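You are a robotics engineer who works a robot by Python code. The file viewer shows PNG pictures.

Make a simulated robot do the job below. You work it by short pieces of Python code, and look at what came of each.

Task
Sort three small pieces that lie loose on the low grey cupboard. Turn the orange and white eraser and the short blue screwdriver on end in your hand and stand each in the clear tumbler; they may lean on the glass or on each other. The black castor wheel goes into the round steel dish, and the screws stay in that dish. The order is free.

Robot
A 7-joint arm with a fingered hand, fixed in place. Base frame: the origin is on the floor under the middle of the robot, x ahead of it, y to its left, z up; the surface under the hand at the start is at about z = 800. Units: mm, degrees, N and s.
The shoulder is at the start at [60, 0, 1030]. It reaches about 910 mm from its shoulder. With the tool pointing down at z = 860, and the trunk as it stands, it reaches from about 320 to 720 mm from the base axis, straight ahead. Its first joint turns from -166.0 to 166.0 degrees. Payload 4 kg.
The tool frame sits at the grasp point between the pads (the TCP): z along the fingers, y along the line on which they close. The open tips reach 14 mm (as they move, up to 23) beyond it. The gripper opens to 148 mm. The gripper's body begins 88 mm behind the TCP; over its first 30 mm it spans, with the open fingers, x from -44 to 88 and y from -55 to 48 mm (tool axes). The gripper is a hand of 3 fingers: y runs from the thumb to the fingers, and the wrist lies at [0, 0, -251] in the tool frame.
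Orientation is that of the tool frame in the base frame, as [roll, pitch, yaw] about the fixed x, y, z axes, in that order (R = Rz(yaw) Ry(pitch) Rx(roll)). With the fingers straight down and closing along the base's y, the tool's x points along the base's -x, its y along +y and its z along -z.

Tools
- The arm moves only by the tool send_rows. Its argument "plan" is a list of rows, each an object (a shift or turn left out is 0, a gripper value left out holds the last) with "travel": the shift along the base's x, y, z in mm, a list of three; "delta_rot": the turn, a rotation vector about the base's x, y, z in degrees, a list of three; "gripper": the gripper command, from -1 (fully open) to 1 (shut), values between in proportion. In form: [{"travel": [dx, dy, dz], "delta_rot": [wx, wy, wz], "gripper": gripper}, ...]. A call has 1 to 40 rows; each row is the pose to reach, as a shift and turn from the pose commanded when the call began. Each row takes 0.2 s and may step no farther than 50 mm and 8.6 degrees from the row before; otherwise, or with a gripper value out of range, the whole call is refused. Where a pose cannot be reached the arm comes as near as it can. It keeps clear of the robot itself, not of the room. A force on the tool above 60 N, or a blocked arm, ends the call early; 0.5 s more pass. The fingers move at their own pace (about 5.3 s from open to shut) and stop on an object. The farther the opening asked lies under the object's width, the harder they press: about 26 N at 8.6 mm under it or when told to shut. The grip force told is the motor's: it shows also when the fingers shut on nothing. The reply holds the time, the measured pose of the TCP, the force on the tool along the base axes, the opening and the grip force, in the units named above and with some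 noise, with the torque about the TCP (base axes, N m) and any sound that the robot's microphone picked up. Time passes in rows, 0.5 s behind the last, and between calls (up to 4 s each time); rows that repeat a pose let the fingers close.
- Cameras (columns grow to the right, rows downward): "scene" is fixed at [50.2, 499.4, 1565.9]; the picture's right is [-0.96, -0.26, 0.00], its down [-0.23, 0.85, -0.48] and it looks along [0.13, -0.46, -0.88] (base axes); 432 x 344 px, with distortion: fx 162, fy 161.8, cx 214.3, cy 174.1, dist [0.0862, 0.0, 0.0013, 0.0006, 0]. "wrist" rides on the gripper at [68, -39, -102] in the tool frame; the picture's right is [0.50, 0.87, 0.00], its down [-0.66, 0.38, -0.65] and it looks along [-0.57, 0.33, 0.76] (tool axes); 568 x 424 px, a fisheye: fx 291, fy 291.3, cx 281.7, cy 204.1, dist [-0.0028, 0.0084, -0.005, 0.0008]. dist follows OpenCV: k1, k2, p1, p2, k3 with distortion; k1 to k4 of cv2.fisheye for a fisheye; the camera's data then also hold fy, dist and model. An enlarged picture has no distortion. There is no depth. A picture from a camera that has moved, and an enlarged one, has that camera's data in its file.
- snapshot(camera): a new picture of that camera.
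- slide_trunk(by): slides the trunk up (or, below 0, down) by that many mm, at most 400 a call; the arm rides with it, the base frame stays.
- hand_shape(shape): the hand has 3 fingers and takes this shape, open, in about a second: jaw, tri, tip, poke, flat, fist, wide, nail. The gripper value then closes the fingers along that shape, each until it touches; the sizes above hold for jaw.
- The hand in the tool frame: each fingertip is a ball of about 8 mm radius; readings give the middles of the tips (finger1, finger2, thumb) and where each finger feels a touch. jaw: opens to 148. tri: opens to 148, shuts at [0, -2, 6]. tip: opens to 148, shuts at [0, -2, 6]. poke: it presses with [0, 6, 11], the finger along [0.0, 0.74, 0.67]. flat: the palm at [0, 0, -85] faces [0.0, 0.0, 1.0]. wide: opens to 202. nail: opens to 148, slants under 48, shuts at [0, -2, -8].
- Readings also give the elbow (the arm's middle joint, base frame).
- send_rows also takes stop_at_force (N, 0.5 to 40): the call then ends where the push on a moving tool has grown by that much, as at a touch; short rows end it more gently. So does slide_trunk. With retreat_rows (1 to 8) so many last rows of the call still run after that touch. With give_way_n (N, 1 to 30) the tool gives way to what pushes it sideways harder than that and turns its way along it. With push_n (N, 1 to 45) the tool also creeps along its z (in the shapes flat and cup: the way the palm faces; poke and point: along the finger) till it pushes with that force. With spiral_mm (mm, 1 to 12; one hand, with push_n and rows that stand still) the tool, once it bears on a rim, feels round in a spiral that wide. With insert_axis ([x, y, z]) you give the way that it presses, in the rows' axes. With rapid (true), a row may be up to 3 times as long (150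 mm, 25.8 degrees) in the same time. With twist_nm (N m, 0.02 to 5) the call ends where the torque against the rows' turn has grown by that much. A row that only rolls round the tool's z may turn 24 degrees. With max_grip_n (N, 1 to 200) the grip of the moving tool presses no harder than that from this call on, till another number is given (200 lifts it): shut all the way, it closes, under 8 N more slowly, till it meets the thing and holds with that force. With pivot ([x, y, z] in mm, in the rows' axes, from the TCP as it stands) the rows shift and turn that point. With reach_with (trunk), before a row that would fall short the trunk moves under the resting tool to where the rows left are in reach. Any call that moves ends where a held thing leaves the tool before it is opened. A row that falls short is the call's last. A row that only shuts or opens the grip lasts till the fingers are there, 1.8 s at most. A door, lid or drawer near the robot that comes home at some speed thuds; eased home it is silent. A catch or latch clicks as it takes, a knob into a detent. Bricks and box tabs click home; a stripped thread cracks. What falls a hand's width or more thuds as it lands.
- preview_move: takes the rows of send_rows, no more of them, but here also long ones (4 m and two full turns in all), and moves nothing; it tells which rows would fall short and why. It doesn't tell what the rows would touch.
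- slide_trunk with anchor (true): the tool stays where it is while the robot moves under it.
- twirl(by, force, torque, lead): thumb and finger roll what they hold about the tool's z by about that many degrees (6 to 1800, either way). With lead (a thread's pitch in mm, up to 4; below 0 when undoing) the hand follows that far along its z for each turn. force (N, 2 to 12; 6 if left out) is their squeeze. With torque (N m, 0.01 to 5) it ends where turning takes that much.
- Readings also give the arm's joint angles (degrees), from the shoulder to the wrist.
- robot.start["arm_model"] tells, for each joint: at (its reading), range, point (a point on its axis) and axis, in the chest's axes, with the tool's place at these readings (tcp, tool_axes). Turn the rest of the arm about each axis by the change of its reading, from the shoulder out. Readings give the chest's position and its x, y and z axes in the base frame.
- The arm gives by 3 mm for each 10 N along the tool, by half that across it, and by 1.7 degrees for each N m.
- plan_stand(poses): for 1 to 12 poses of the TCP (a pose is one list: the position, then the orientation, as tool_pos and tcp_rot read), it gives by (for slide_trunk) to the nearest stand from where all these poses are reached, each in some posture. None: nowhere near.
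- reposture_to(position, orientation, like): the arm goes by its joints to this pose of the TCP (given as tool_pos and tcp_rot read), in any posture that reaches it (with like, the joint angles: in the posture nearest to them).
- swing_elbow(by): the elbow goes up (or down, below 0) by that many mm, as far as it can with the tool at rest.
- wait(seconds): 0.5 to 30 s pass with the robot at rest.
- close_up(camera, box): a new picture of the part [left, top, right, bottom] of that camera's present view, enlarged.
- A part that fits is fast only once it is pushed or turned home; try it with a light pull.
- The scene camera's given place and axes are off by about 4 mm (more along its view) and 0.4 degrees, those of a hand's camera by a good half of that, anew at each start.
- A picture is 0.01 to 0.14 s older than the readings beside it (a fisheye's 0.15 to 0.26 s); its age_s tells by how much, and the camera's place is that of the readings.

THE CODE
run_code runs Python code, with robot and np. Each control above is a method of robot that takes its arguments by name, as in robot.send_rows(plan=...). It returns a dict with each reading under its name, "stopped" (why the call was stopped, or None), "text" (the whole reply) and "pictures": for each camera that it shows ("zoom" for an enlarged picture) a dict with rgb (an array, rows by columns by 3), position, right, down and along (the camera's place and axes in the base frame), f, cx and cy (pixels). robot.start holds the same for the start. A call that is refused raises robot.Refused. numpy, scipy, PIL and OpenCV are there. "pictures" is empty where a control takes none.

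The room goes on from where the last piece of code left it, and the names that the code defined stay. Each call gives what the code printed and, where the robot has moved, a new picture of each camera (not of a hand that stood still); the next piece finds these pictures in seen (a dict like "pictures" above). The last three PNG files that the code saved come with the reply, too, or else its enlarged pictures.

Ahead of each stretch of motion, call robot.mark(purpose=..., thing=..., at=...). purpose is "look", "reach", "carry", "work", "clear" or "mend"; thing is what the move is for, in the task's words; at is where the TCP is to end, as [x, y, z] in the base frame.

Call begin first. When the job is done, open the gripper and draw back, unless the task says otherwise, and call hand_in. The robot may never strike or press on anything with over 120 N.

Request:
begin()

```text
The code runs in /workdir/runs/start0.
clock: 0.0
tool_pos: [528.4, 86.0, 1125.7]
tcp_rot: [180.0, -0.1, -179.9]
ft_force: [0.2, 1.2, -0.2]
moment: [0.0, 0.02, -0.02]
opening: 147.9
grip_force: 0.0
shape: jaw
fingertips: [[71.1, 41.6, 6.7], [-71.0, 41.2, 5.8], [0.2, -81.8, 6.2]]
joint angles: [-11.6, 20.9, -1.8, 67.5, 0.6, 91.6, -80.0]
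elbow: [212.7, 31.6, 1328.2]
trunk travel left (down, up): [-465.0, 125.0]
chest position: [-0.1, -0.5, 1030.5]
chest axes: [[1.0, -0.0002, -0.0001], [0.0002, 1.0, -0.0001], [0.0001, 0.0001, 1.0]]
at 0 s; pictures: scene, wrist
```

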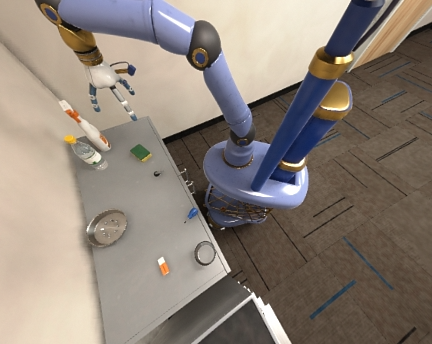

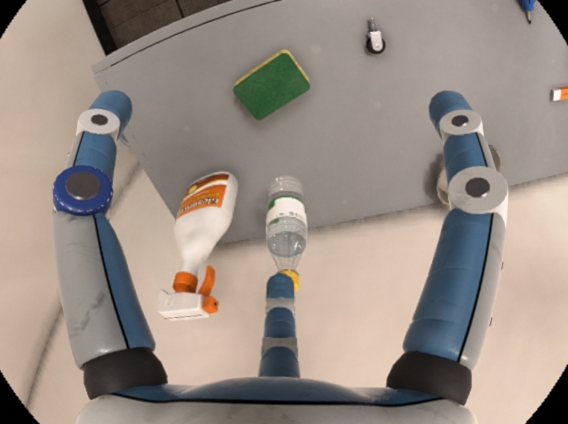

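```python
import numpy as np, cv2, json
from PIL import Image
print({k:(v if k!='pictures' else None) for k,v in robot.start.items() if k!='text'})
for k,p in robot.start['pictures'].items():
    print(k,{a:b for a,b in p.items() if a!='rgb'})
r=robot.close_up(camera='scene',box=[60,110,240,300])
print(r['text'])
z=r['pictures']['zoom']; print({a:b for a,b in z.items() if a!='rgb'}, z['rgb'].shape)
Z0=z
Image.fromarray(z['rgb']).save('a.png')
r=robot.close_up(camera='scene',box=[150,200,230,280])
Z1=r['pictures']['zoom']
Image.fromarray(Z1['rgb']).save('b.png')
r=robot.close_up(camera='scene',box=[75,195,147,260])
Z2=r['pictures']['zoom']
Image.fromarray(Z2['rgb']).save('c.png')
```

```text
{'stopped': None, 'clock': 0.0, 'tool_pos': [528.4, 86.0, 1125.7], 'tcp_rot': [180.0, -0.1, -179.9], 'ft_force': [0.2, 1.2, -0.2], 'moment': [0.0, 0.02, -0.02], 'opening': 147.9, 'grip_force': 0.0, 'shape': 'jaw', 'fingertips': [[71.1, 41.6, 6.7], [-71.0, 41.2, 5.8], [0.2, -81.8, 6.2]], 'joint angles': [-11.6, 20.9, -1.8, 67.5, 0.6, 91.6, -80.0], 'elbow': [212.7, 31.6, 1328.2], 'trunk travel left (down, up)': [-465.0, 125.0], 'chest position': [-0.1, -0.5, 1030.5], 'chest axes': [[1.0, -0.0002, -0.0001], [0.0002, 1.0, -0.0001], [0.0001, 0.0001, 1.0]], 'pictures': None, 'arm_model': {'at': [-11.59, 20.91, -1.76, 67.52, 0.63, 91.57, -80.03], 'range': [[-164.0, 164.0], [-84.0, 118.0], [-147.0, 147.0], [2.0, 147.0], [-164.0, 164.0], [-115.0, 115.0], [-172.0, 172.0]], 'point': [[59.9, -0.1, -161.7], [59.9, -0.1, 0.2], [95.2, 7.1, 94.5], [211.2, 29.8, 301.6], [312.0, 47.9, 341.0], [528.6, 85.9, 347.0], [528.6, 86.0, 277.0]], 'axis': [[0.0001, 0.0001, -1.0], [-0.2009, 0.9796, 0.0001], [0.3496, 0.0716, 0.9342], [-0.1728, 0.9849, -0.0109], [0.9845, 0.173, 0.0276], [-0.1731, 0.9849, 0.0001], [0.0002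, 0.0001, -1.0]], 'slides': [False, False, False, False, False, False, False], 'tcp': [528.6, 86.0, 96.3], 'tool_axes': [[-1.0, 0.0001, -0.0002], [0.0001, 1.0, 0.0001], [0.0002, 0.0001, -1.0]]}}
scene {'position': array([  50.2,  499.4, 1565.9]), 'right': array([-0.965 , -0.2622,  0.    ]), 'down': array([-0.2299,  0.8463, -0.4805]), 'along': array([ 0.126 , -0.4637, -0.877 ]), 'f': 162.0, 'cx': 214.3, 'cy': 174.1, 'fy': 161.8, 'dist': array([0.0862, 0.    , 0.0013, 0.0006, 0.    ]), 'model': 'radial', 'age_s': 0.067}
wrist {'position': array([ 462.4,   47.3, 1227.5]), 'right': array([-4.992e-01,  8.665e-01, -7.000e-04]), 'down': array([0.655 , 0.3778, 0.6544]), 'along': array([ 0.5672,  0.3262, -0.7562]), 'f': 291.0, 'cx': 281.7, 'cy': 204.1, 'fy': 291.3, 'dist': array([-0.0028,  0.0084, -0.005 ,  0.0008]), 'model': 'fisheye', 'age_s': 0.222}
1.87 times; it has an f, cx and cy of its own
{'position': array([  50.2,  499.4, 1565.9]), 'right': array([-0.965 , -0.2622,  0.    ]), 'down': array([-0.2299,  0.8463, -0.4805]), 'along': array([ 0.126 , -0.4637, -0.877 ]), 'f': 303.5, 'cx': 327.1, 'cy': 118.5, 'age_s': 0.067} (343, 432, 3)
at 0 s; pictures: a.png, b.png, c.png
```

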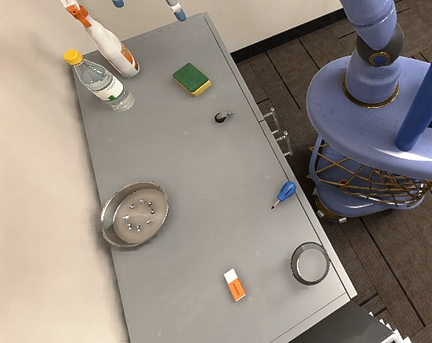

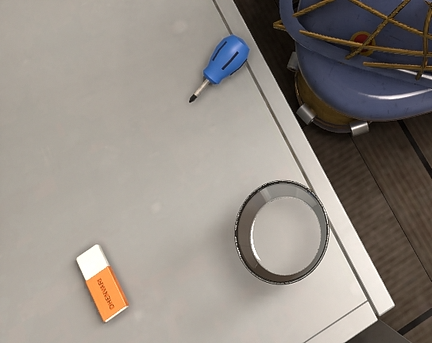

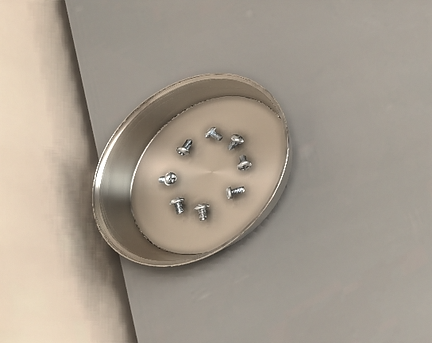

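```python
from scipy.spatial.transform import Rotation as Rot
def ray(p,u,v):
    m=p.get('model')
    fy=p.get('fy',p['f'])
    K=np.array([[p['f'],0,p['cx']],[0,fy,p['cy']],[0,0,1.]])
    pt=np.array([[[u,v]]],float)
    if m=='fisheye': x,y=cv2.fisheye.undistortPoints(pt,K,np.array(p['dist']))[0,0]
    elif m is not None and 'dist' in p: x,y=cv2.undistortPoints(pt,K,np.array(p['dist']))[0,0]
    else: x,y=(u-p['cx'])/p['f'],(v-p['cy'])/fy
    d=x*np.array(p['right'])+y*np.array(p['down'])+np.array(p['along'])
    return np.array(p['position'],float),d/np.linalg.norm(d)
def onz(p,u,v,z):
    o,d=ray(p,u,v); return o+d*(z-o[2])/d[2]
def proj(p,X):
    X=np.atleast_2d(np.array(X,float))-p['position']
    c=np.stack([X@p['right'],X@p['down'],X@p['along']],1)
    fy=p.get('fy',p['f']);K=np.array([[p['f'],0,p['cx']],[0,fy,p['cy']],[0,0,1.]])
    m=p.get('model')
    if m=='fisheye': return cv2.fisheye.projectPoints(c[None],np.zeros(3),np.zeros(3),K,np.array(p['dist']))[0][0]
    if m is not None and 'dist' in p: return cv2.projectPoints(c,np.zeros(3),np.zeros(3),K,np.array(p['dist']))[0][:,0]
    return np.stack([c[:,0]/c[:,2]*p['f']+p['cx'],c[:,1]/c[:,2]*fy+p['cy']],1)
def tri(*obs):
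    A=np.zeros((3,3));b=np.zeros(3);rs=[]
    for p,u,v in obs:
        o,d=ray(p,u,v);M=np.eye(3)-np.outer(d,d);A+=M;b+=M@o;rs.append((o,M))
    X=np.linalg.solve(A,b)
    return X,[float(np.linalg.norm(M@(X-o))) for o,M in rs]
def save(p,name,s=2):
    im=Image.fromarray(p['rgb'] if isinstance(p,dict) else p); im.resize((im.width*s,im.height*s),Image.BICUBIC).save(name)
def zoom(cam,box,name=None,s=2):
    z=robot.close_up(camera=cam,box=[float(b) for b in box])['pictures']['zoom']
    if name: save(z,name,s)
    return z
np.set_printoptions(precision=1,suppress=True)
S0=robot.start['pictures']['scene'];W0=robot.start['pictures']['wrist']
Zc=zoom('scene',[138,159,176,189],'a.png')
Wc=zoom('wrist',[330,3,420,71],'b.png')
Ws=zoom('wrist',[470,0,568,120],'c.png')
for n,(u,v) in dict(castor=(157,174),sd=(192,214),er=(163,266),tum=(204,253),dish=(108,228),c1=(148,117),c2=(230,271),bottle=(101,166),spray=(105,147)).items():
    print(n,onz(S0,u,v,800))
```

```text
castor [455.7 173.9 800. ]
sd [205.5 329.4 800. ]
er [248.6 553.5 800. ]
tum [103.2 469.3 800. ]
dish [541.  477.9 800. ]
c1 [ 687.6 -201.9  800. ]
c2 [-14.7 501.2 800. ]
bottle [756.7 204.8 800. ]
spray [808.3  87.1 800. ]
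at 0 s; pictures: a.png, b.png, c.png
```

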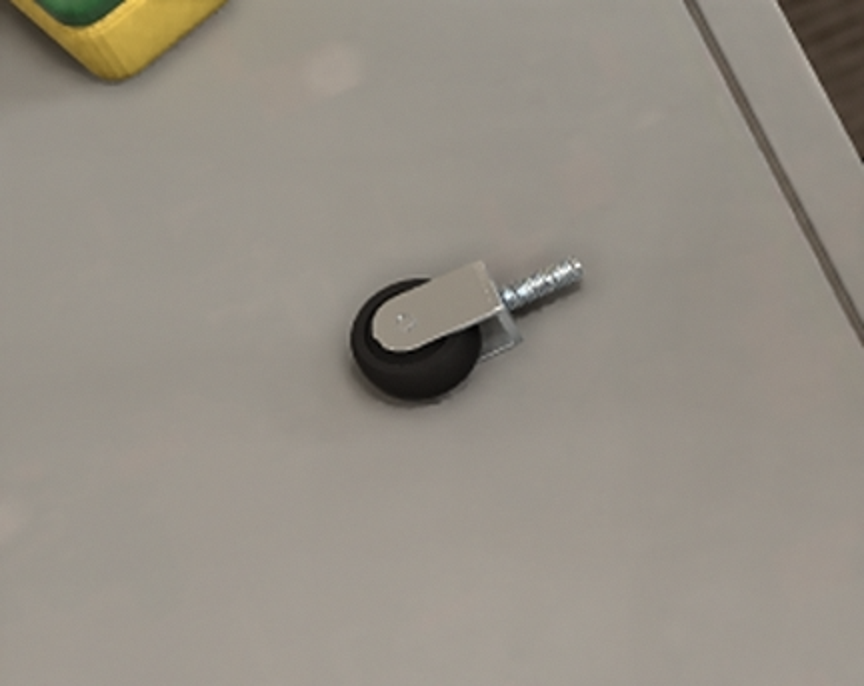

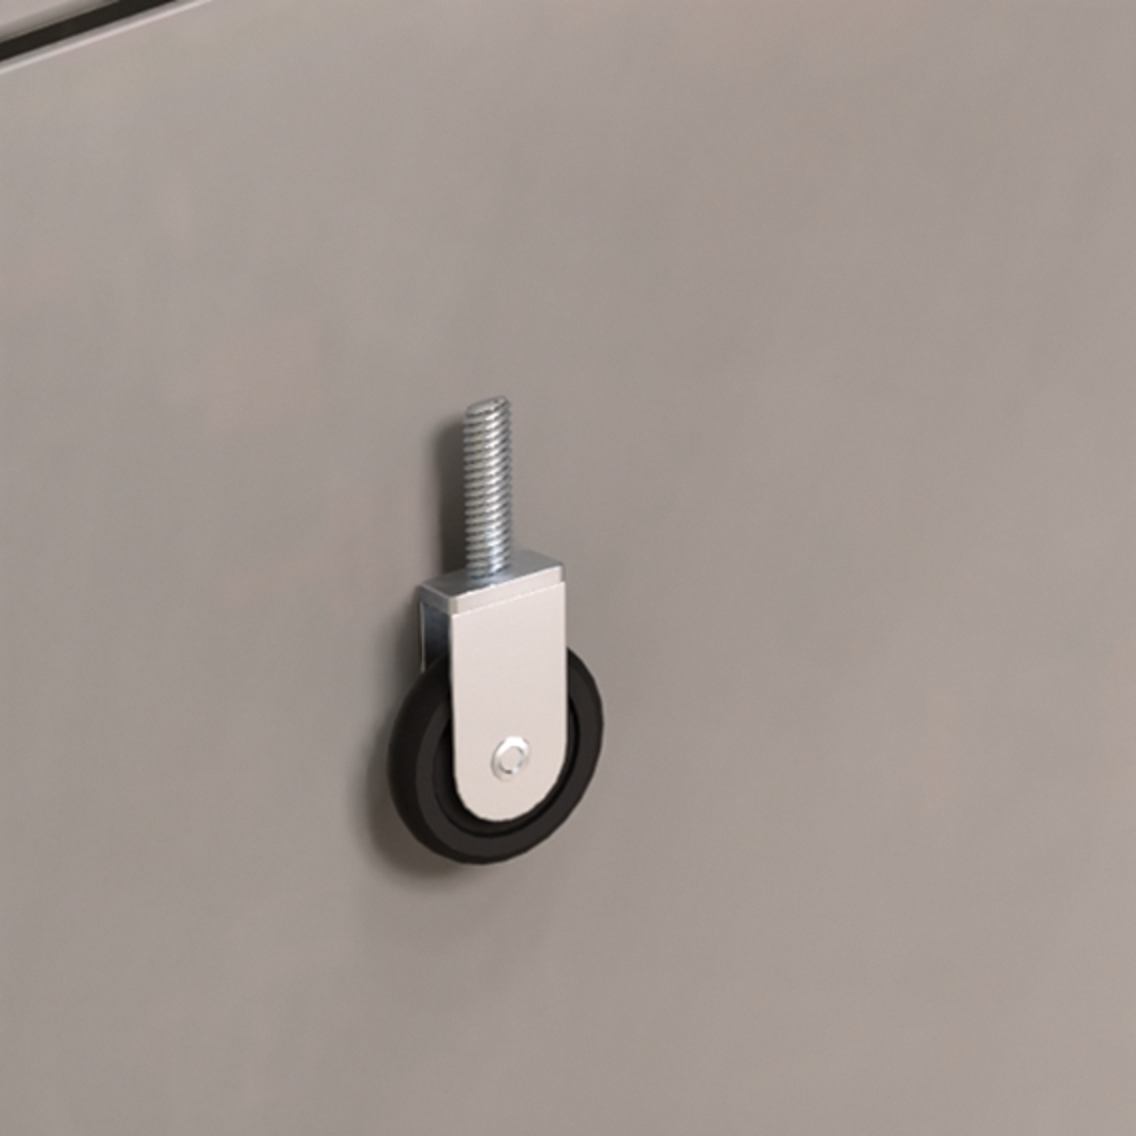

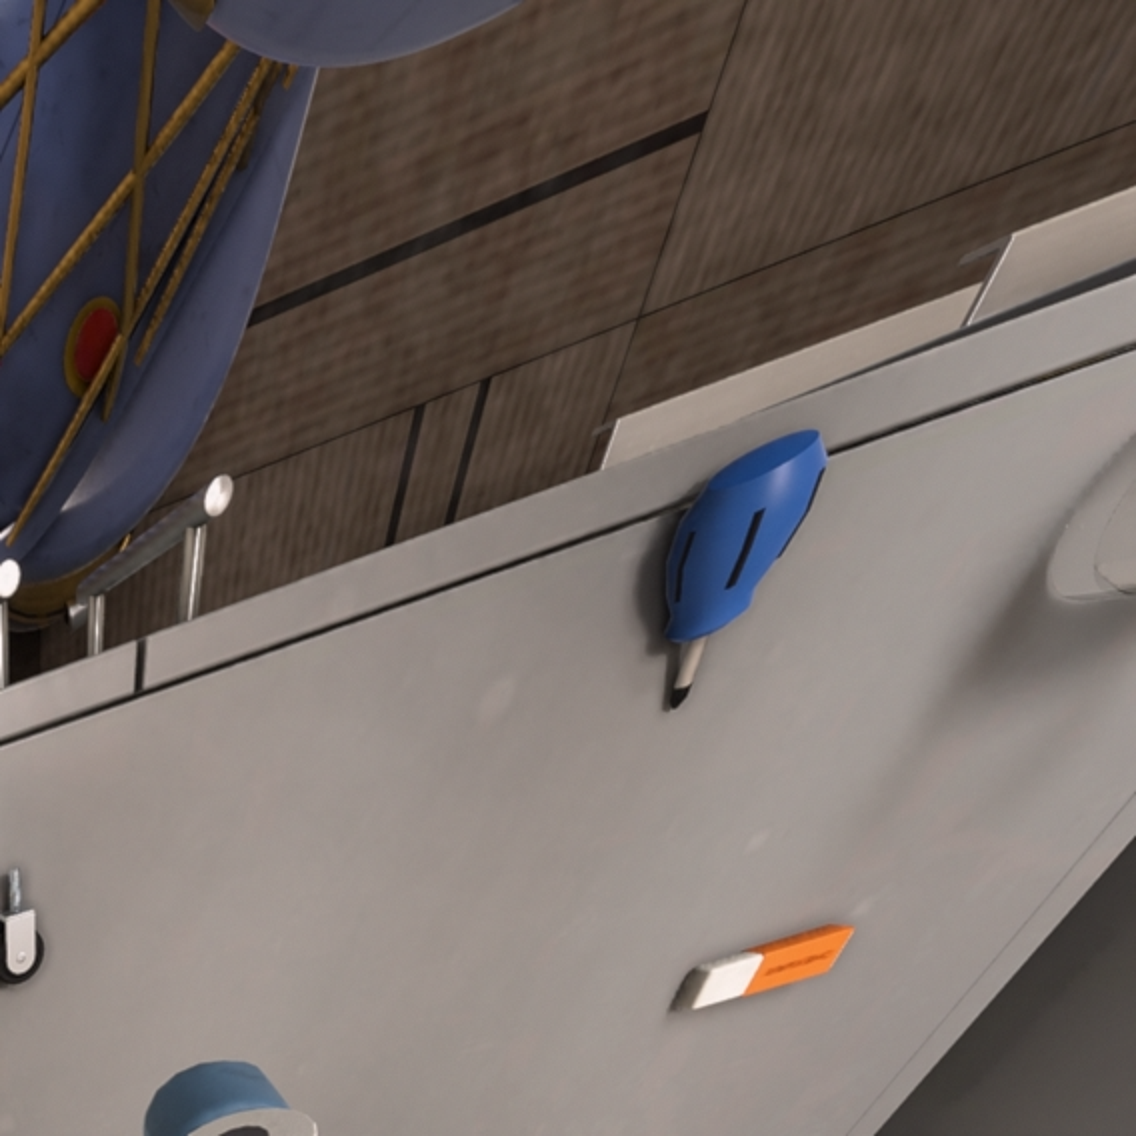

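```python
def h(p,u,v,s=2): return (p,(u+.5)/s-.5,(v+.5)/s-.5)
print('axle',tri(h(Zc,404,322),h(Wc,511,758)))
print('stem end',tri(h(Zc,579,268),h(Wc,487,405)))
print('corner',tri(h(Zc,484,261),h(Wc,455,598)))
print('corner',tri(h(Zc,501,305),h(Wc,563,566)))
print('sd tip',tri((Z1,190,102),h(Ws,673,708)))
print('er',tri((Z1,128,305),h(Ws,855,927)))
Zs=zoom('scene',[174,200,210,229],'a.png')
Ze=zoom('scene',[146,252,182,281],'b.png')
Zt=zoom('scene',[186,239,224,269],'c.png')
```

```text
axle (array([447.6, 186.4, 834.3]), [3.018376238681073, 3.018376238680915])
stem end (array([420.2, 159.4, 825. ]), [3.6284469945940816, 3.628446994594042])
corner (array([437.7, 167.3, 833.8]), [3.717790865099225, 3.717790865099122])
corner (array([428.6, 176.9, 834.2]), [3.355178270149455, 3.3551782701494184])
sd tip (array([225.4, 381.2, 814.2]), [3.623123702070578, 3.62312370207068])
er (array([215.5, 563.3, 823.1]), [3.6429958327888614, 3.6429958327887024])
at 0 s; pictures: a.png, b.png, c.png
```

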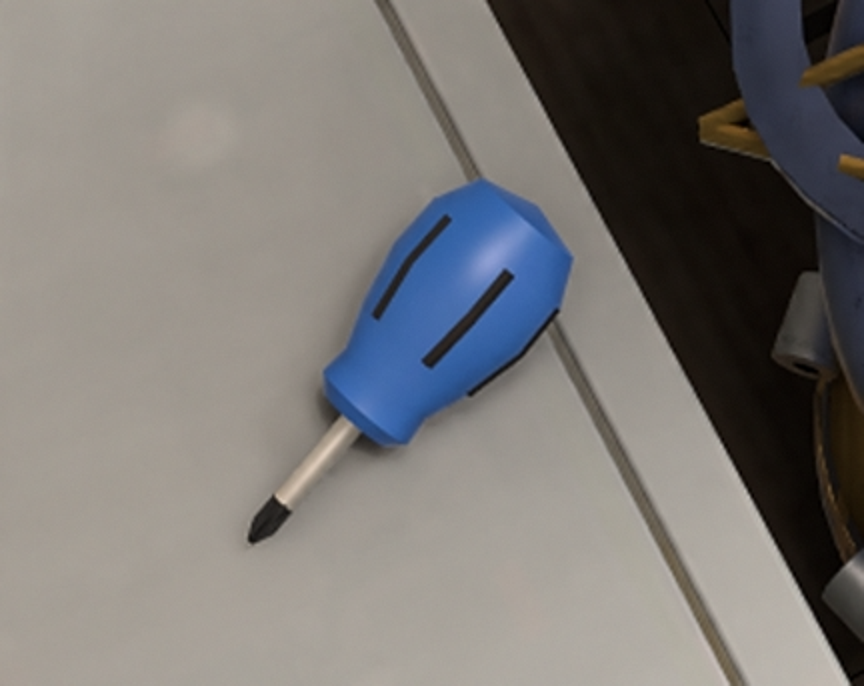

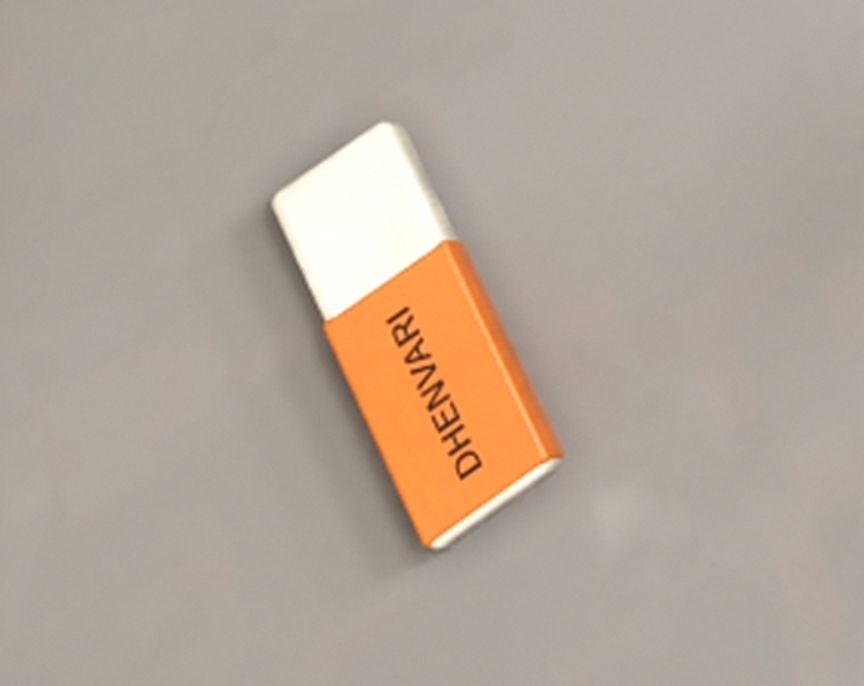

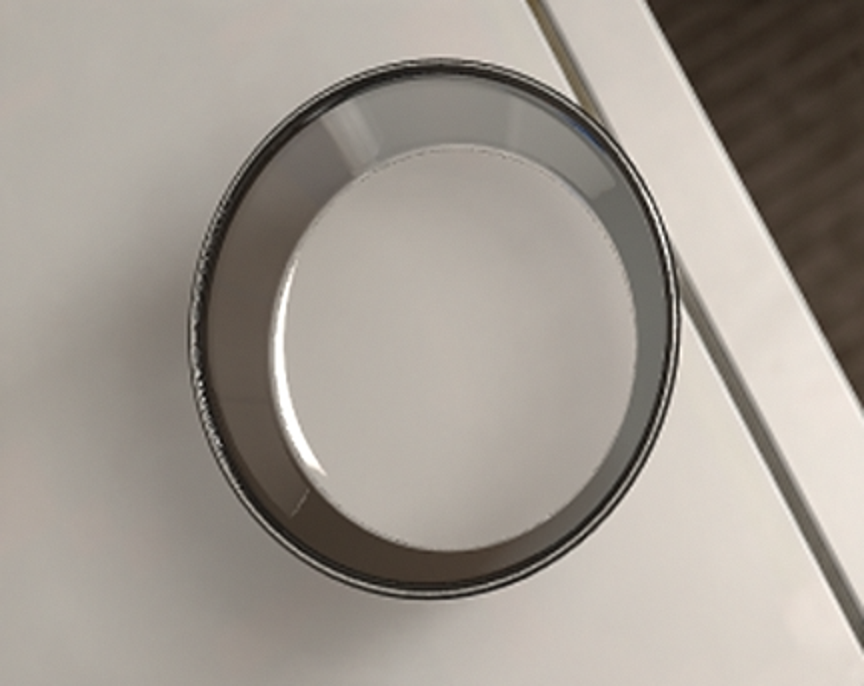

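```python
def fitc(P):
    P=np.array(P)[:,:2];A=np.c_[2*P,np.ones(len(P))];s=np.linalg.lstsq(A,(P**2).sum(1),rcond=None)[0]
    r=np.sqrt(s[2]+s[0]**2+s[1]**2);return s[:2],r,np.std(np.linalg.norm(P-s[:2],axis=1))
rim=[(440,58),(681,310),(430,600),(188,345),(265,138),(597,117),(605,510),(255,520)]
bot=[(460,144),(637,340),(450,551),(269,355),(325,205),(580,200)]
for z in (860,880,900,920): print('rim',z,fitc([onz(*h(Zt,*q),z) for q in rim]))
for z in (810,820): print('bot',z,fitc([onz(*h(Zt,*q),z) for q in bot]))
E=[onz(*h(Ze,*q),822) for q in [(270,198),(387,119),(548,458),(427,547)]];print(np.array(E),[np.linalg.norm(E[i]-E[i-1]) for i in range(4)])
Sd=[onz(*h(Zs,u,v),z) for u,v,z in [(251,542,816),(352,422,821),(525,205,826),(395,245,825),(530,350,825),(323,375,821),(408,443,821)]];print(np.array(Sd))
print(np.linalg.norm(Sd[0]-Sd[2]),np.linalg.norm(Sd[1]-Sd[2]),np.linalg.norm(Sd[3]-Sd[4]),np.linalg.norm(Sd[5]-Sd[6]))
drim=[(220,73),(289,135),(163,266),(93,198),(135,107),(250,228),(270,92),(112,247)]
dbot=[(232,96),(131,195),(180,253),(160,130)]
for z in (830,840,850): print('drim',z,fitc([onz(Z2,*q,z) for q in drim]))
print('dbot',fitc([onz(Z2,*q,812) for q in dbot]))
for q in [(213,134),(236,142),(244,163),(236,191),(202,212),(178,206),(169,179),(185,148)]: print(onz(Z2,*q,815))
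print('wheel',fitc([onz(*h(Wc,*q),824) for q in [(388,760),(604,720),(480,864),(570,650),(420,675),(565,815),(410,830)]]))
Wt=zoom('wrist',[520,0,568,60],'a.png')
Wd=zoom('wrist',[410,120,530,230],'b.png')
save(S0,'c.png',3)
```

```text
rim 860 (array([ 95.5, 469.4]), np.float64(41.80846824267709), np.float64(0.34717086881069026))
rim 880 (array([ 94.2, 470.3]), np.float64(40.623924589393766), np.float64(0.3373346067675983))
rim 900 (array([ 92.9, 471.1]), np.float64(39.439380936108726), np.float64(0.32749834472451694))
rim 920 (array([ 91.7, 472. ]), np.float64(38.254837282821825), np.float64(0.3176620826814203))
bot 810 (array([ 94.3, 470.3]), np.float64(33.411371036422395), np.float64(0.12436321373860018))
bot 820 (array([ 93.7, 470.6]), np.float64(32.96936321744312), np.float64(0.12271798006034132))
[[272.9 539.3 822. ]
 [259.  523.4 822. ]
 [214.1 561.9 822. ]
 [227.9 578.4 822. ]] [np.float64(59.59594415823371), np.float64(21.15323326817236), np.float64(59.18463407106504), np.float64(21.547765651274133)]
[[222.5 379.6 816. ]
 [210.5 354.1 821. ]
 [191.  306.5 826. ]
 [213.  320.4 825. ]
 [181.3 333.  825. ]
 [218.9 347.1 821. ]
 [198.9 355.1 821. ]]
80.2680732395464 51.78169248987997 34.17056817362793 21.57695803897786
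drim 830 (array([528.9, 473. ]), np.float64(76.92372583393052), np.float64(0.6784163769356004))
drim 840 (array([522.4, 473.3]), np.float64(75.8784244909003), np.float64(0.6691975105551626))
drim 850 (array([515.9, 473.7]), np.float64(74.83312314786079), np.float64(0.6599786441746966))
dbot (array([522.1, 473.2]), np.float64(63.59904274452992), np.float64(0.12813477033002452))
[535.6 445.7 815. ]
[513.3 446.6 815. ]
[497.7 460.2 815. ]
[492.1 482.  815. ]
[510.  503.8 815. ]
[531.5 504.8 815. ]
[550.6 488.  815. ]
[552.  462.2 815. ]
wheel (array([449.9, 189.1]), np.float64(14.031074597229978), np.float64(0.4339437127938198))
at 0 s; pictures: a.png, b.png, c.png
```

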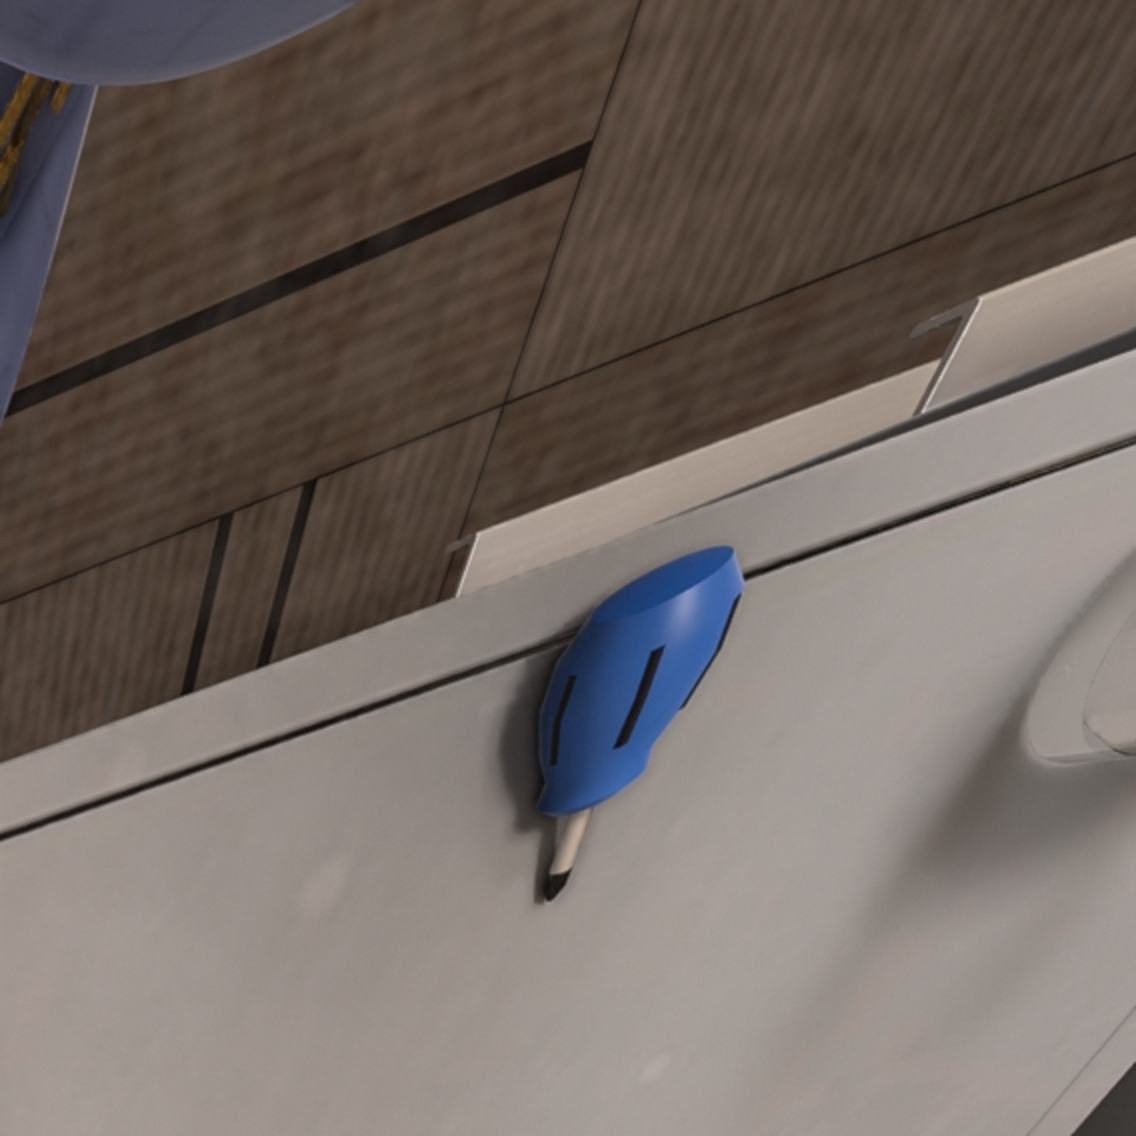

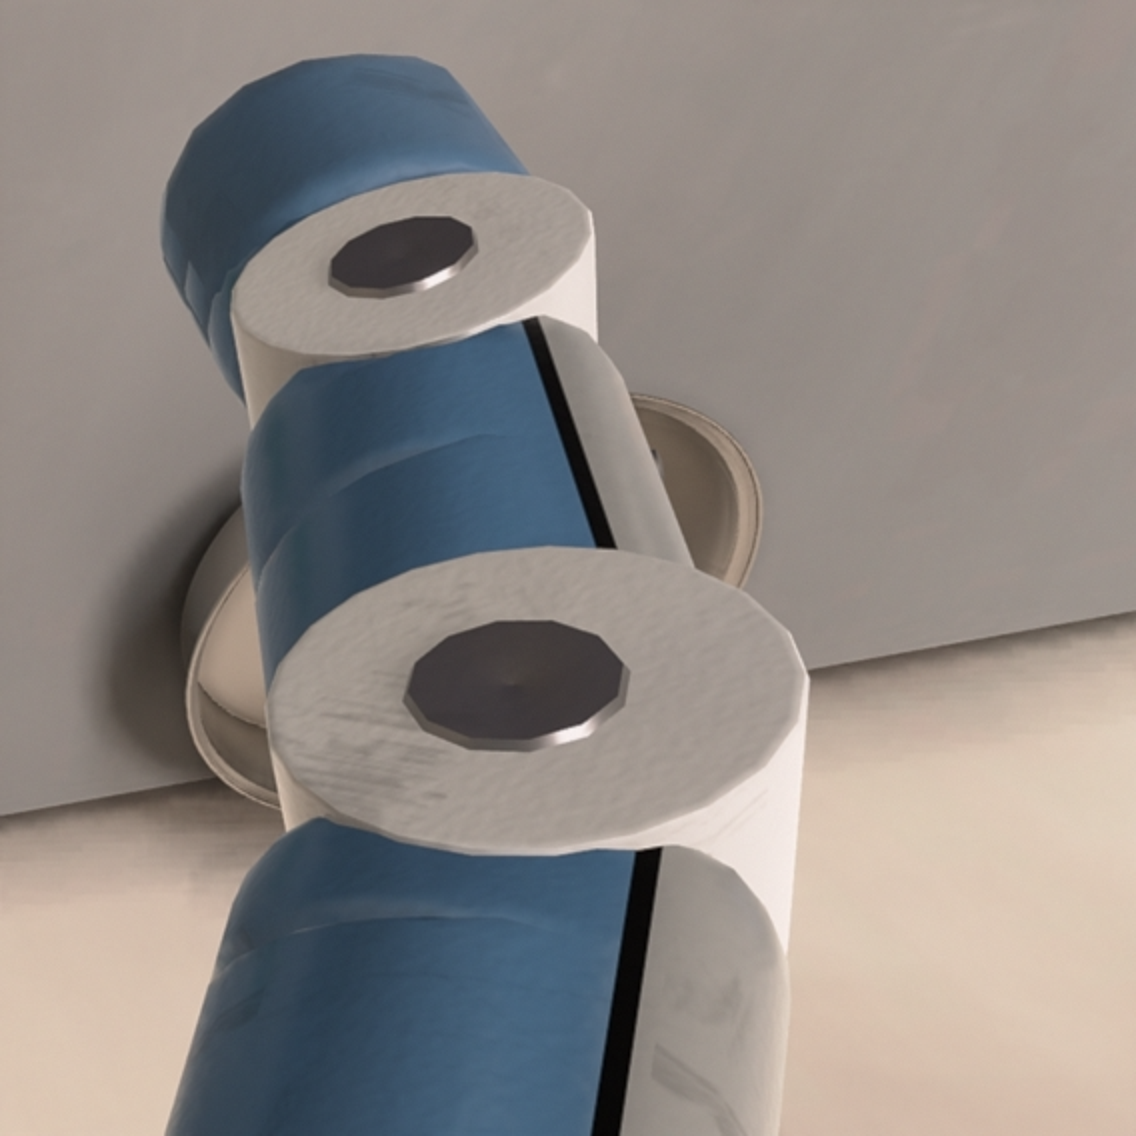

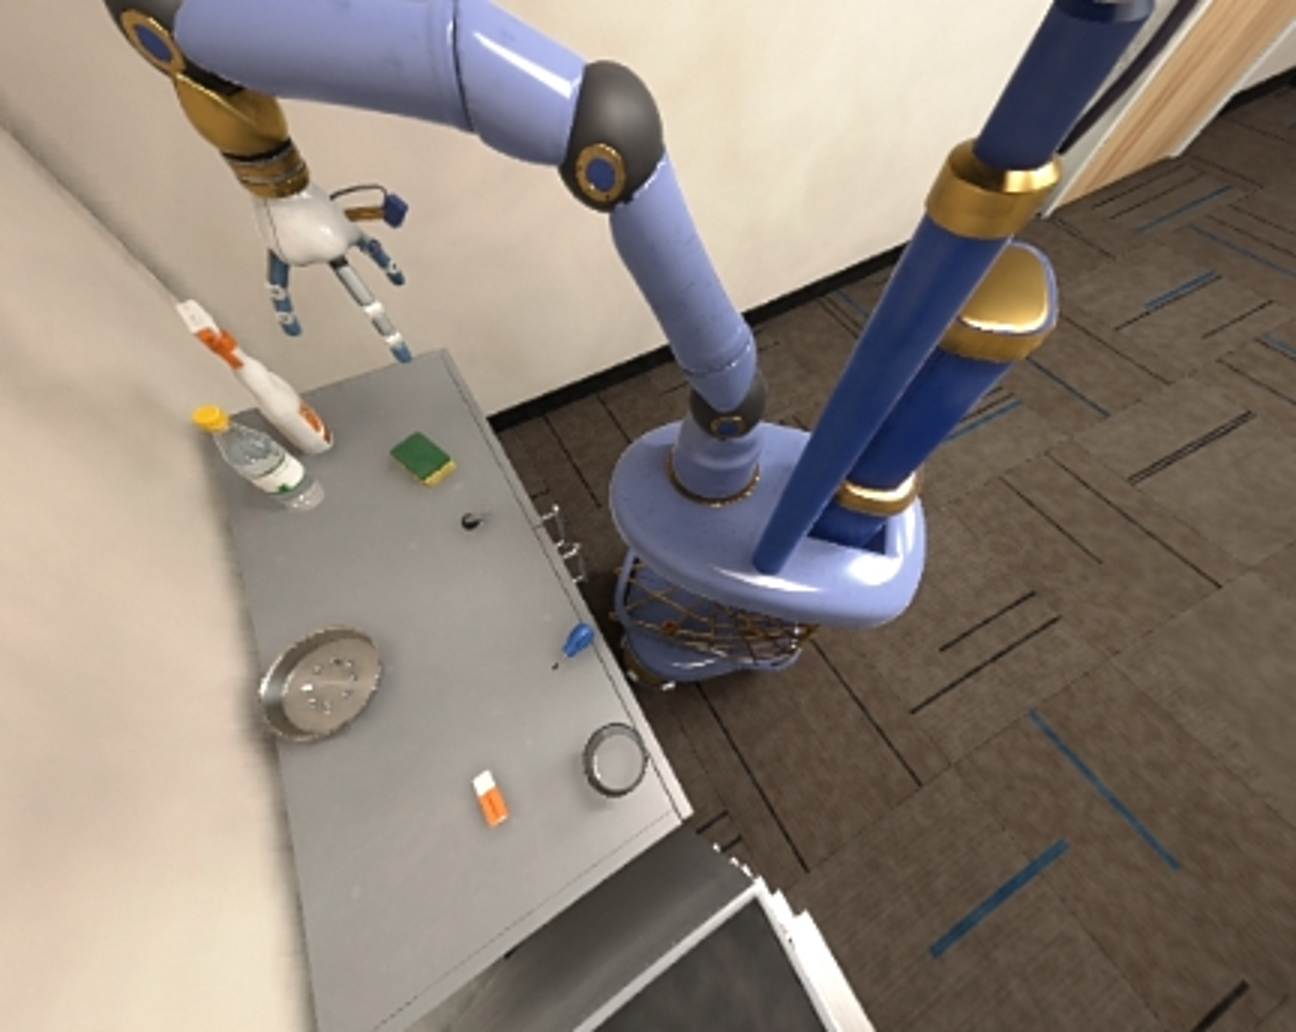

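```python
Zh=zoom('scene',[70,50,160,125],'a.png',3)
Zn=zoom('scene',[120,230,310,344],'b.png',3)
Wh=zoom('wrist',[180,220,380,424],'c.png',2)
```

```text
at 0 s; pictures: a.png, b.png, c.png
```

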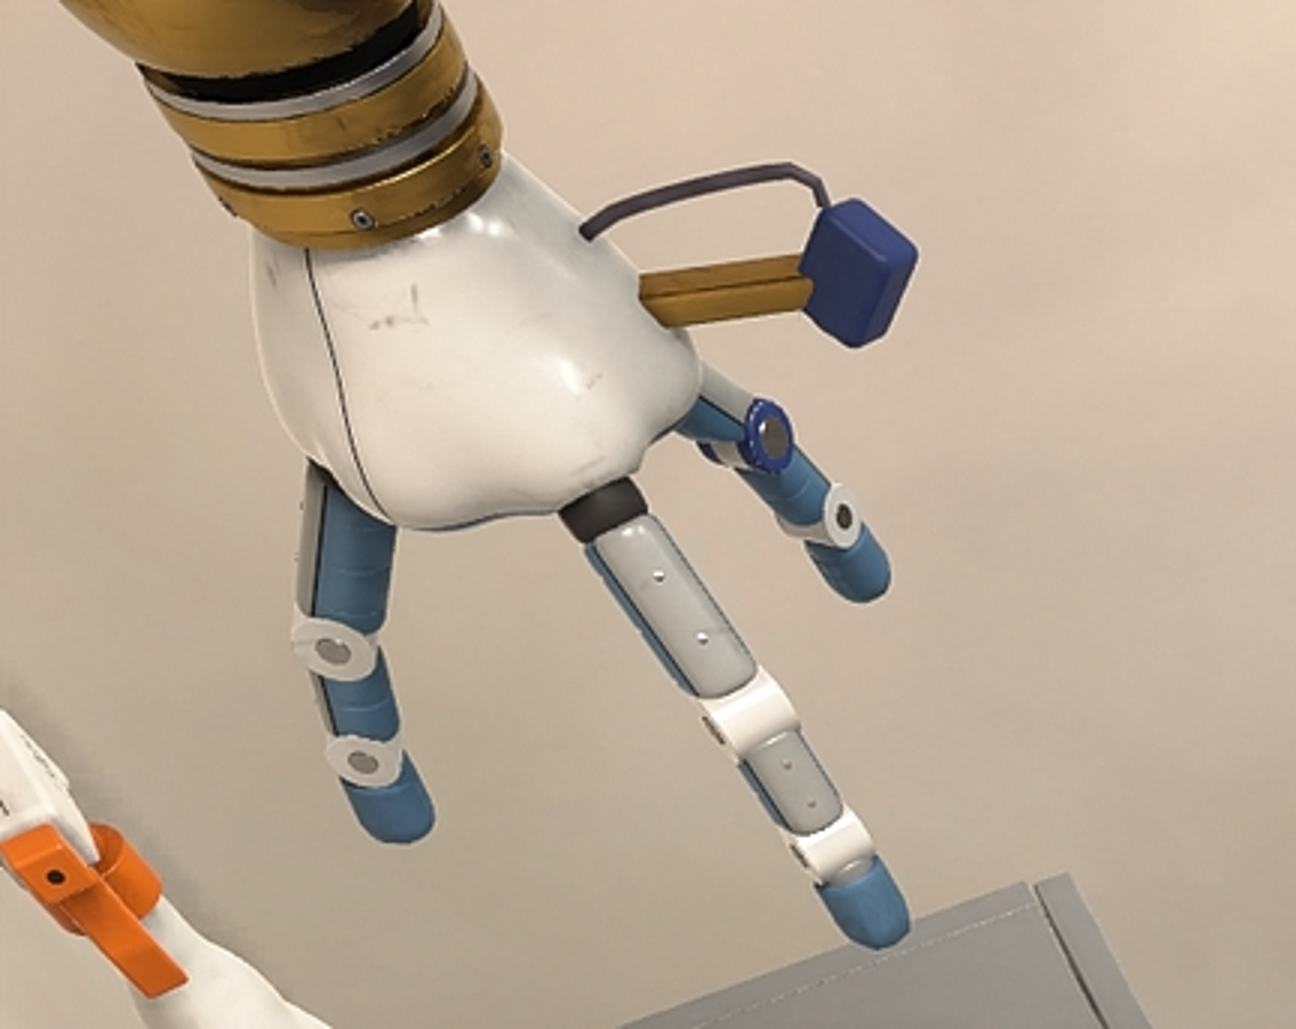

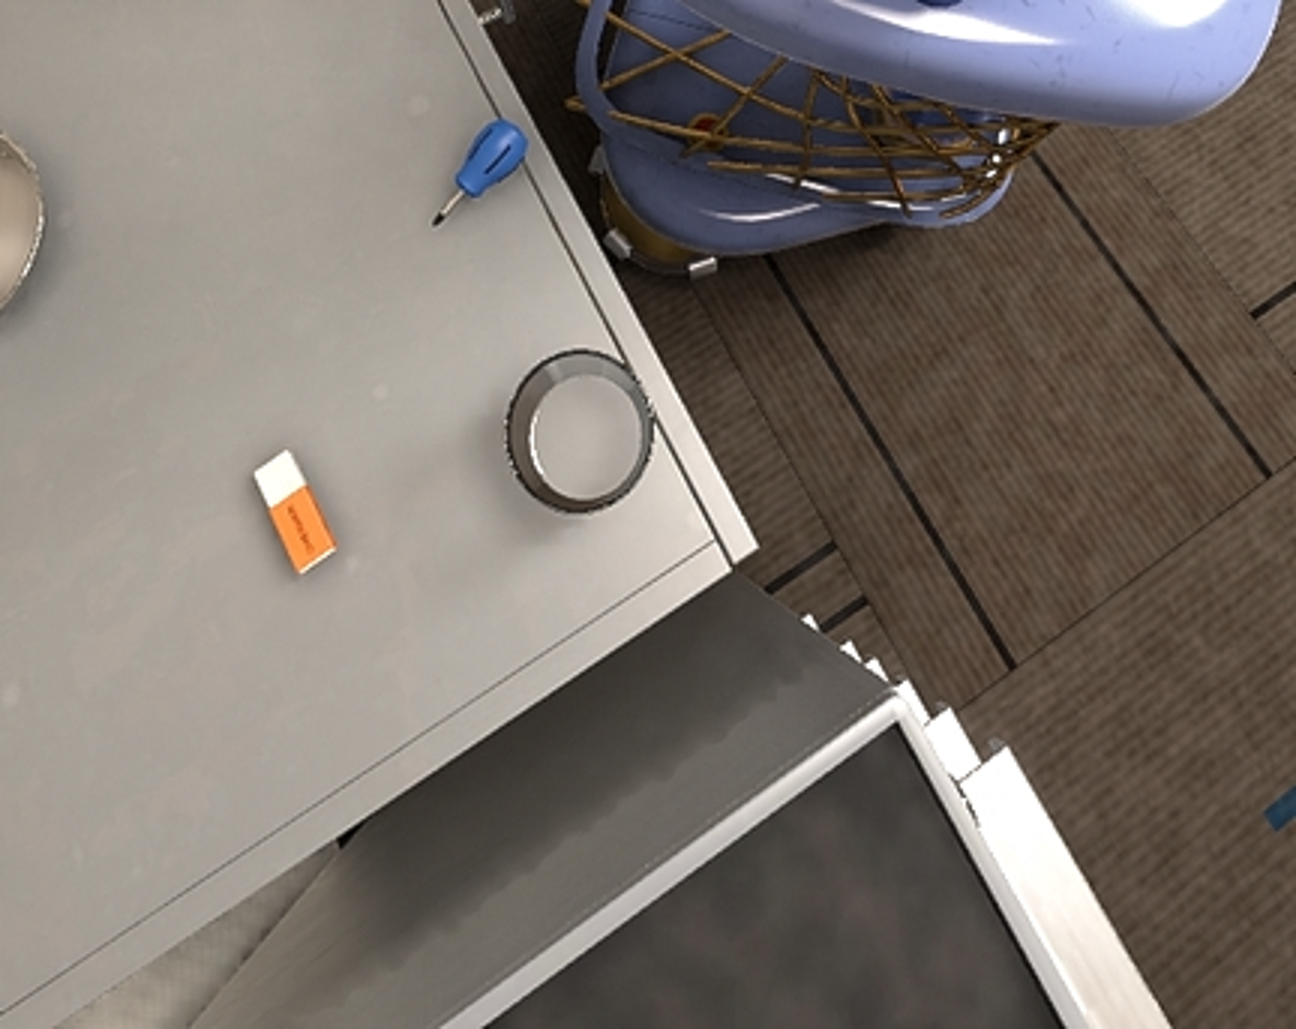

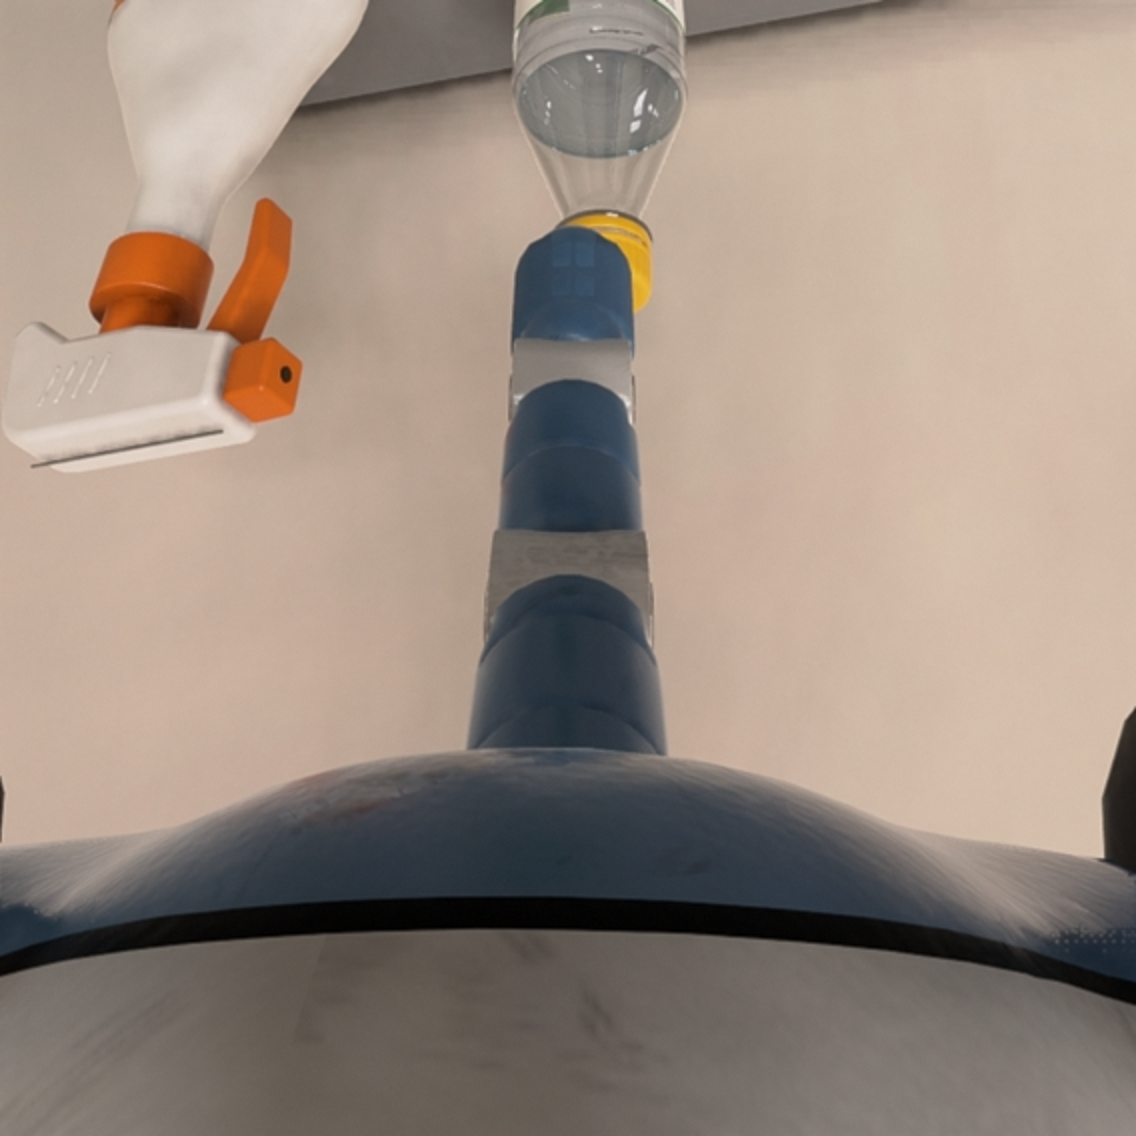

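```python
zt=808
c_fl=onz(*h(Zn,759,547,3),zt); c_fr=onz(*h(Zh,1068,873,3),zt)
print(c_fl,c_fr)
T=(c_fl-c_fr);T/=np.linalg.norm(T);N=np.array([T[1],-T[0],0]);print(np.round(T,4).tolist(),np.round(N,4).tolist())
def nt(P): P=np.array(P);return np.array([P@N,P@T,P[2]])
print('front left',nt(c_fl),'front right',nt(c_fr))
print('left edge',nt(onz(*h(Zn,735,567,3),zt)),nt(onz(*h(Zn,50,1025,3),zt)))
print('back edge',nt(onz(Z2,65,0,zt)),nt(onz(Z2,135,340,zt)))
for z in (80,100): print('baseboard',nt(onz(*h(Zn,340,845,3),z)))
for z in (900,1000,1100,1200,1300): print('top front corner',z,nt(onz(*h(Zn,897,693,3),z)),nt(onz(*h(Zn,1003,746,3),z)))
print('tumbler',nt([94,470,880]),'eraser',nt([243,551,815]),'dish',nt([522,473,840]))
# bottle, spray
print('cap',tri((Z0,73,55),h(Wh,605,280)))
print('nozzle',tri((Z0,72,3),h(Wh,286,374)))
# finger geometry
def R_of(r): return Rot.from_euler('xyz',r['tcp_rot'],degrees=True).as_matrix()
R0=R_of(robot.start);P0=np.array(robot.start['tool_pos'])
for n,a,b in [('thumb dip',(843,517),(99,120)),('thumb pip',(770,435),(82,185))]:
    X,e=tri(h(Zh,*a,3),(W0,*b));print(n,R0.T@(X-P0),e)
for t in robot.start['fingertips']:
    print(proj(Zh,P0+R0@np.array(t))*3+1,proj(W0,P0+R0@np.array(t)))
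```

```text
[-17.5 498.9 808. ] [ 682.5 -206.6  808. ]
[-0.7044, 0.7098, 0.0] [0.7098, 0.7044, 0.0]
front left [339.  366.5 808. ] front right [ 339.  -627.4  808. ]
left edge [356.1 368.1 808. ] [747.7 366.6 808. ]
back edge [ 786.3 -255.8  808. ] [786.6  65.1 808. ]
baseboard [801.2 423.6  80. ]
baseboard [795.6 422.2 100. ]
top front corner 900 [319.9 444.3 900. ] [288.6 485.5 900. ]
top front corner 1000 [ 330.   425.5 1000. ] [ 303.5  460.6 1000. ]
top front corner 1100 [ 340.2  406.7 1100. ] [ 318.3  435.6 1100. ]
top front corner 1200 [ 350.3  387.9 1200. ] [ 333.1  410.6 1200. ]
top front corner 1300 [ 360.4  369.1 1300. ] [ 348.   385.6 1300. ]
tumbler [397.8 267.4 880. ] eraser [560.6 219.9 815. ] dish [703.7 -31.9 840. ]
cap (array([ 727.7,  208.2, 1027.3]), [2.2497333556898886, 2.2497333556900663])
nozzle (array([ 735.8,  119.3, 1087.7]), [11.462814796269466, 11.462814796269683])
thumb dip [ 23.8 -67.1 -41.3] [1.5652624466899732, 1.5652624466899727]
thumb pip [ 27.6 -55.2 -70.7] [1.9542623721961776, 1.9542623721961725]
[[875.5 963. ]] [[449.8 101.4]]
[[403.5 861.7]] [[283.3 280. ]]
[[859.3 621.9]] [[117.  101.2]]
at 0 s; pictures: none, as the robot has not moved
```

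```python
from scipy.spatial.transform import Slerp
from scipy.interpolate import BSpline
RD=np.diag([-1.,1,-1])
def Rz(a): return Rot.from_euler('z',a,degrees=True).as_matrix()
def Rx(a): return Rot.from_euler('x',a,degrees=True).as_matrix()
def Ry(a): return Rot.from_euler('y',a,degrees=True).as_matrix()
def G(op): return float(np.clip(1-2*op/148,-1,1))
cmd={'p':np.array([528.5,86.0,1126.0]),'R':RD.copy()}
last=robot.start
def show(r):
    print({k:r[k] for k in r if k not in('text','pictures','chest axes','arm_model')})
def path(ctrl,Rg,n,rot_span=(0,1)):
    """smooth B-spline through the control polygon; returns poses"""
    C=np.array([cmd['p']]+[np.array(c,float) for c in ctrl]);k=min(len(C)-1,2)
    kn=np.r_[np.zeros(k),np.linspace(0,1,len(C)-k+1),np.ones(k)]
    D=BSpline(kn,C,k)(np.linspace(0,1,400));L=np.r_[0,np.cumsum(np.linalg.norm(np.diff(D,axis=0),axis=1))]+np.linspace(0,1e-6,400)
    u=np.arange(1,n+1)/n;s=u*u*(3-2*u)
    rv=Rot.from_matrix(Rg@cmd['R'].T).as_rotvec()
    out=[]
    for ui,si in zip(u,s):
        p=np.array([np.interp(si*L[-1],L,D[:,j]) for j in range(3)])
        a=np.clip((ui-rot_span[0])/(rot_span[1]-rot_span[0]),0,1);a=a*a*(3-2*a)
        out.append((p,Rot.from_rotvec(rv*a).as_matrix()@cmd['R']))
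    return out
def rows(poses,op=None):
    pl=[]
    for i,(p,R) in enumerate(poses):
        d={'travel':[float(x) for x in p-cmd['p']],'delta_rot':[float(x) for x in Rot.from_matrix(R@cmd['R'].T).as_rotvec(degrees=True)]}
        if op is not None: d['gripper']=G(op[i] if hasattr(op,'__len__') else op)
        pl.append(d)
    return pl
def go(poses,op=None,**kw):
    global last
    r=robot.send_rows(plan=rows(poses,op),**kw);last=r
    if r['stopped']: cmd['p']=np.array(r['tool_pos']);cmd['R']=R_of(r)
    else: cmd['p']=poses[-1][0].copy();cmd['R']=poses[-1][1].copy()
    print(r['text']);return r
def hold(n): return [(cmd['p'].copy(),cmd['R'].copy())]*n
robot.mark(purpose='reach',thing='black castor wheel',at=[449,188,824])
r=go(path([[449,188,980],[449,188,872]],Rz(15)@RD,16),op=50)
r1=r
W1=robot.snapshot(camera='wrist')['pictures']['wrist']
u,v=proj(W1,[444,183,820])[0]
Wc1=zoom('wrist',[u-70,v-70,u+70,v+70],'a.png')
u,v=proj(S0,[449,188,900])[0]
Zh1=zoom('scene',[u-26,v-21,u+26,v+21],'b.png',3)
save(W1,'c.png',2)
```

```text
clock: 3.5
tool_pos: [448.3, 188.8, 871.9]
tcp_rot: [180.0, 0.0, -165.1]
ft_force: [0.1, -0.2, 0.9]
moment: [0.01, -0.01, -0.01]
opening: 49.8
grip_force: 0.1
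shape: jaw
fingertips: [[29.0, 16.8, 5.5], [-28.6, 15.9, 5.8], [0.4, -33.3, 6.5]]
joint angles: [-21.0, 24.8, 5.8, 109.2, -3.4, 46.3, -76.2]
elbow: [221.5, 65.6, 1318.8]
joints allow a turn about the tool's z of: [300.0, -140.0]
trunk travel left (down, up): [-465.0, 125.0]
chest position: [-0.1, -0.5, 1030.5]
chest axes: [[1.0, 0.0, -0.0001], [0.0, 1.0, -0.0001], [0.0001, 0.0001, 1.0]]
at 4 s; pictures: scene, wrist, a.png, b.png, c.png
```

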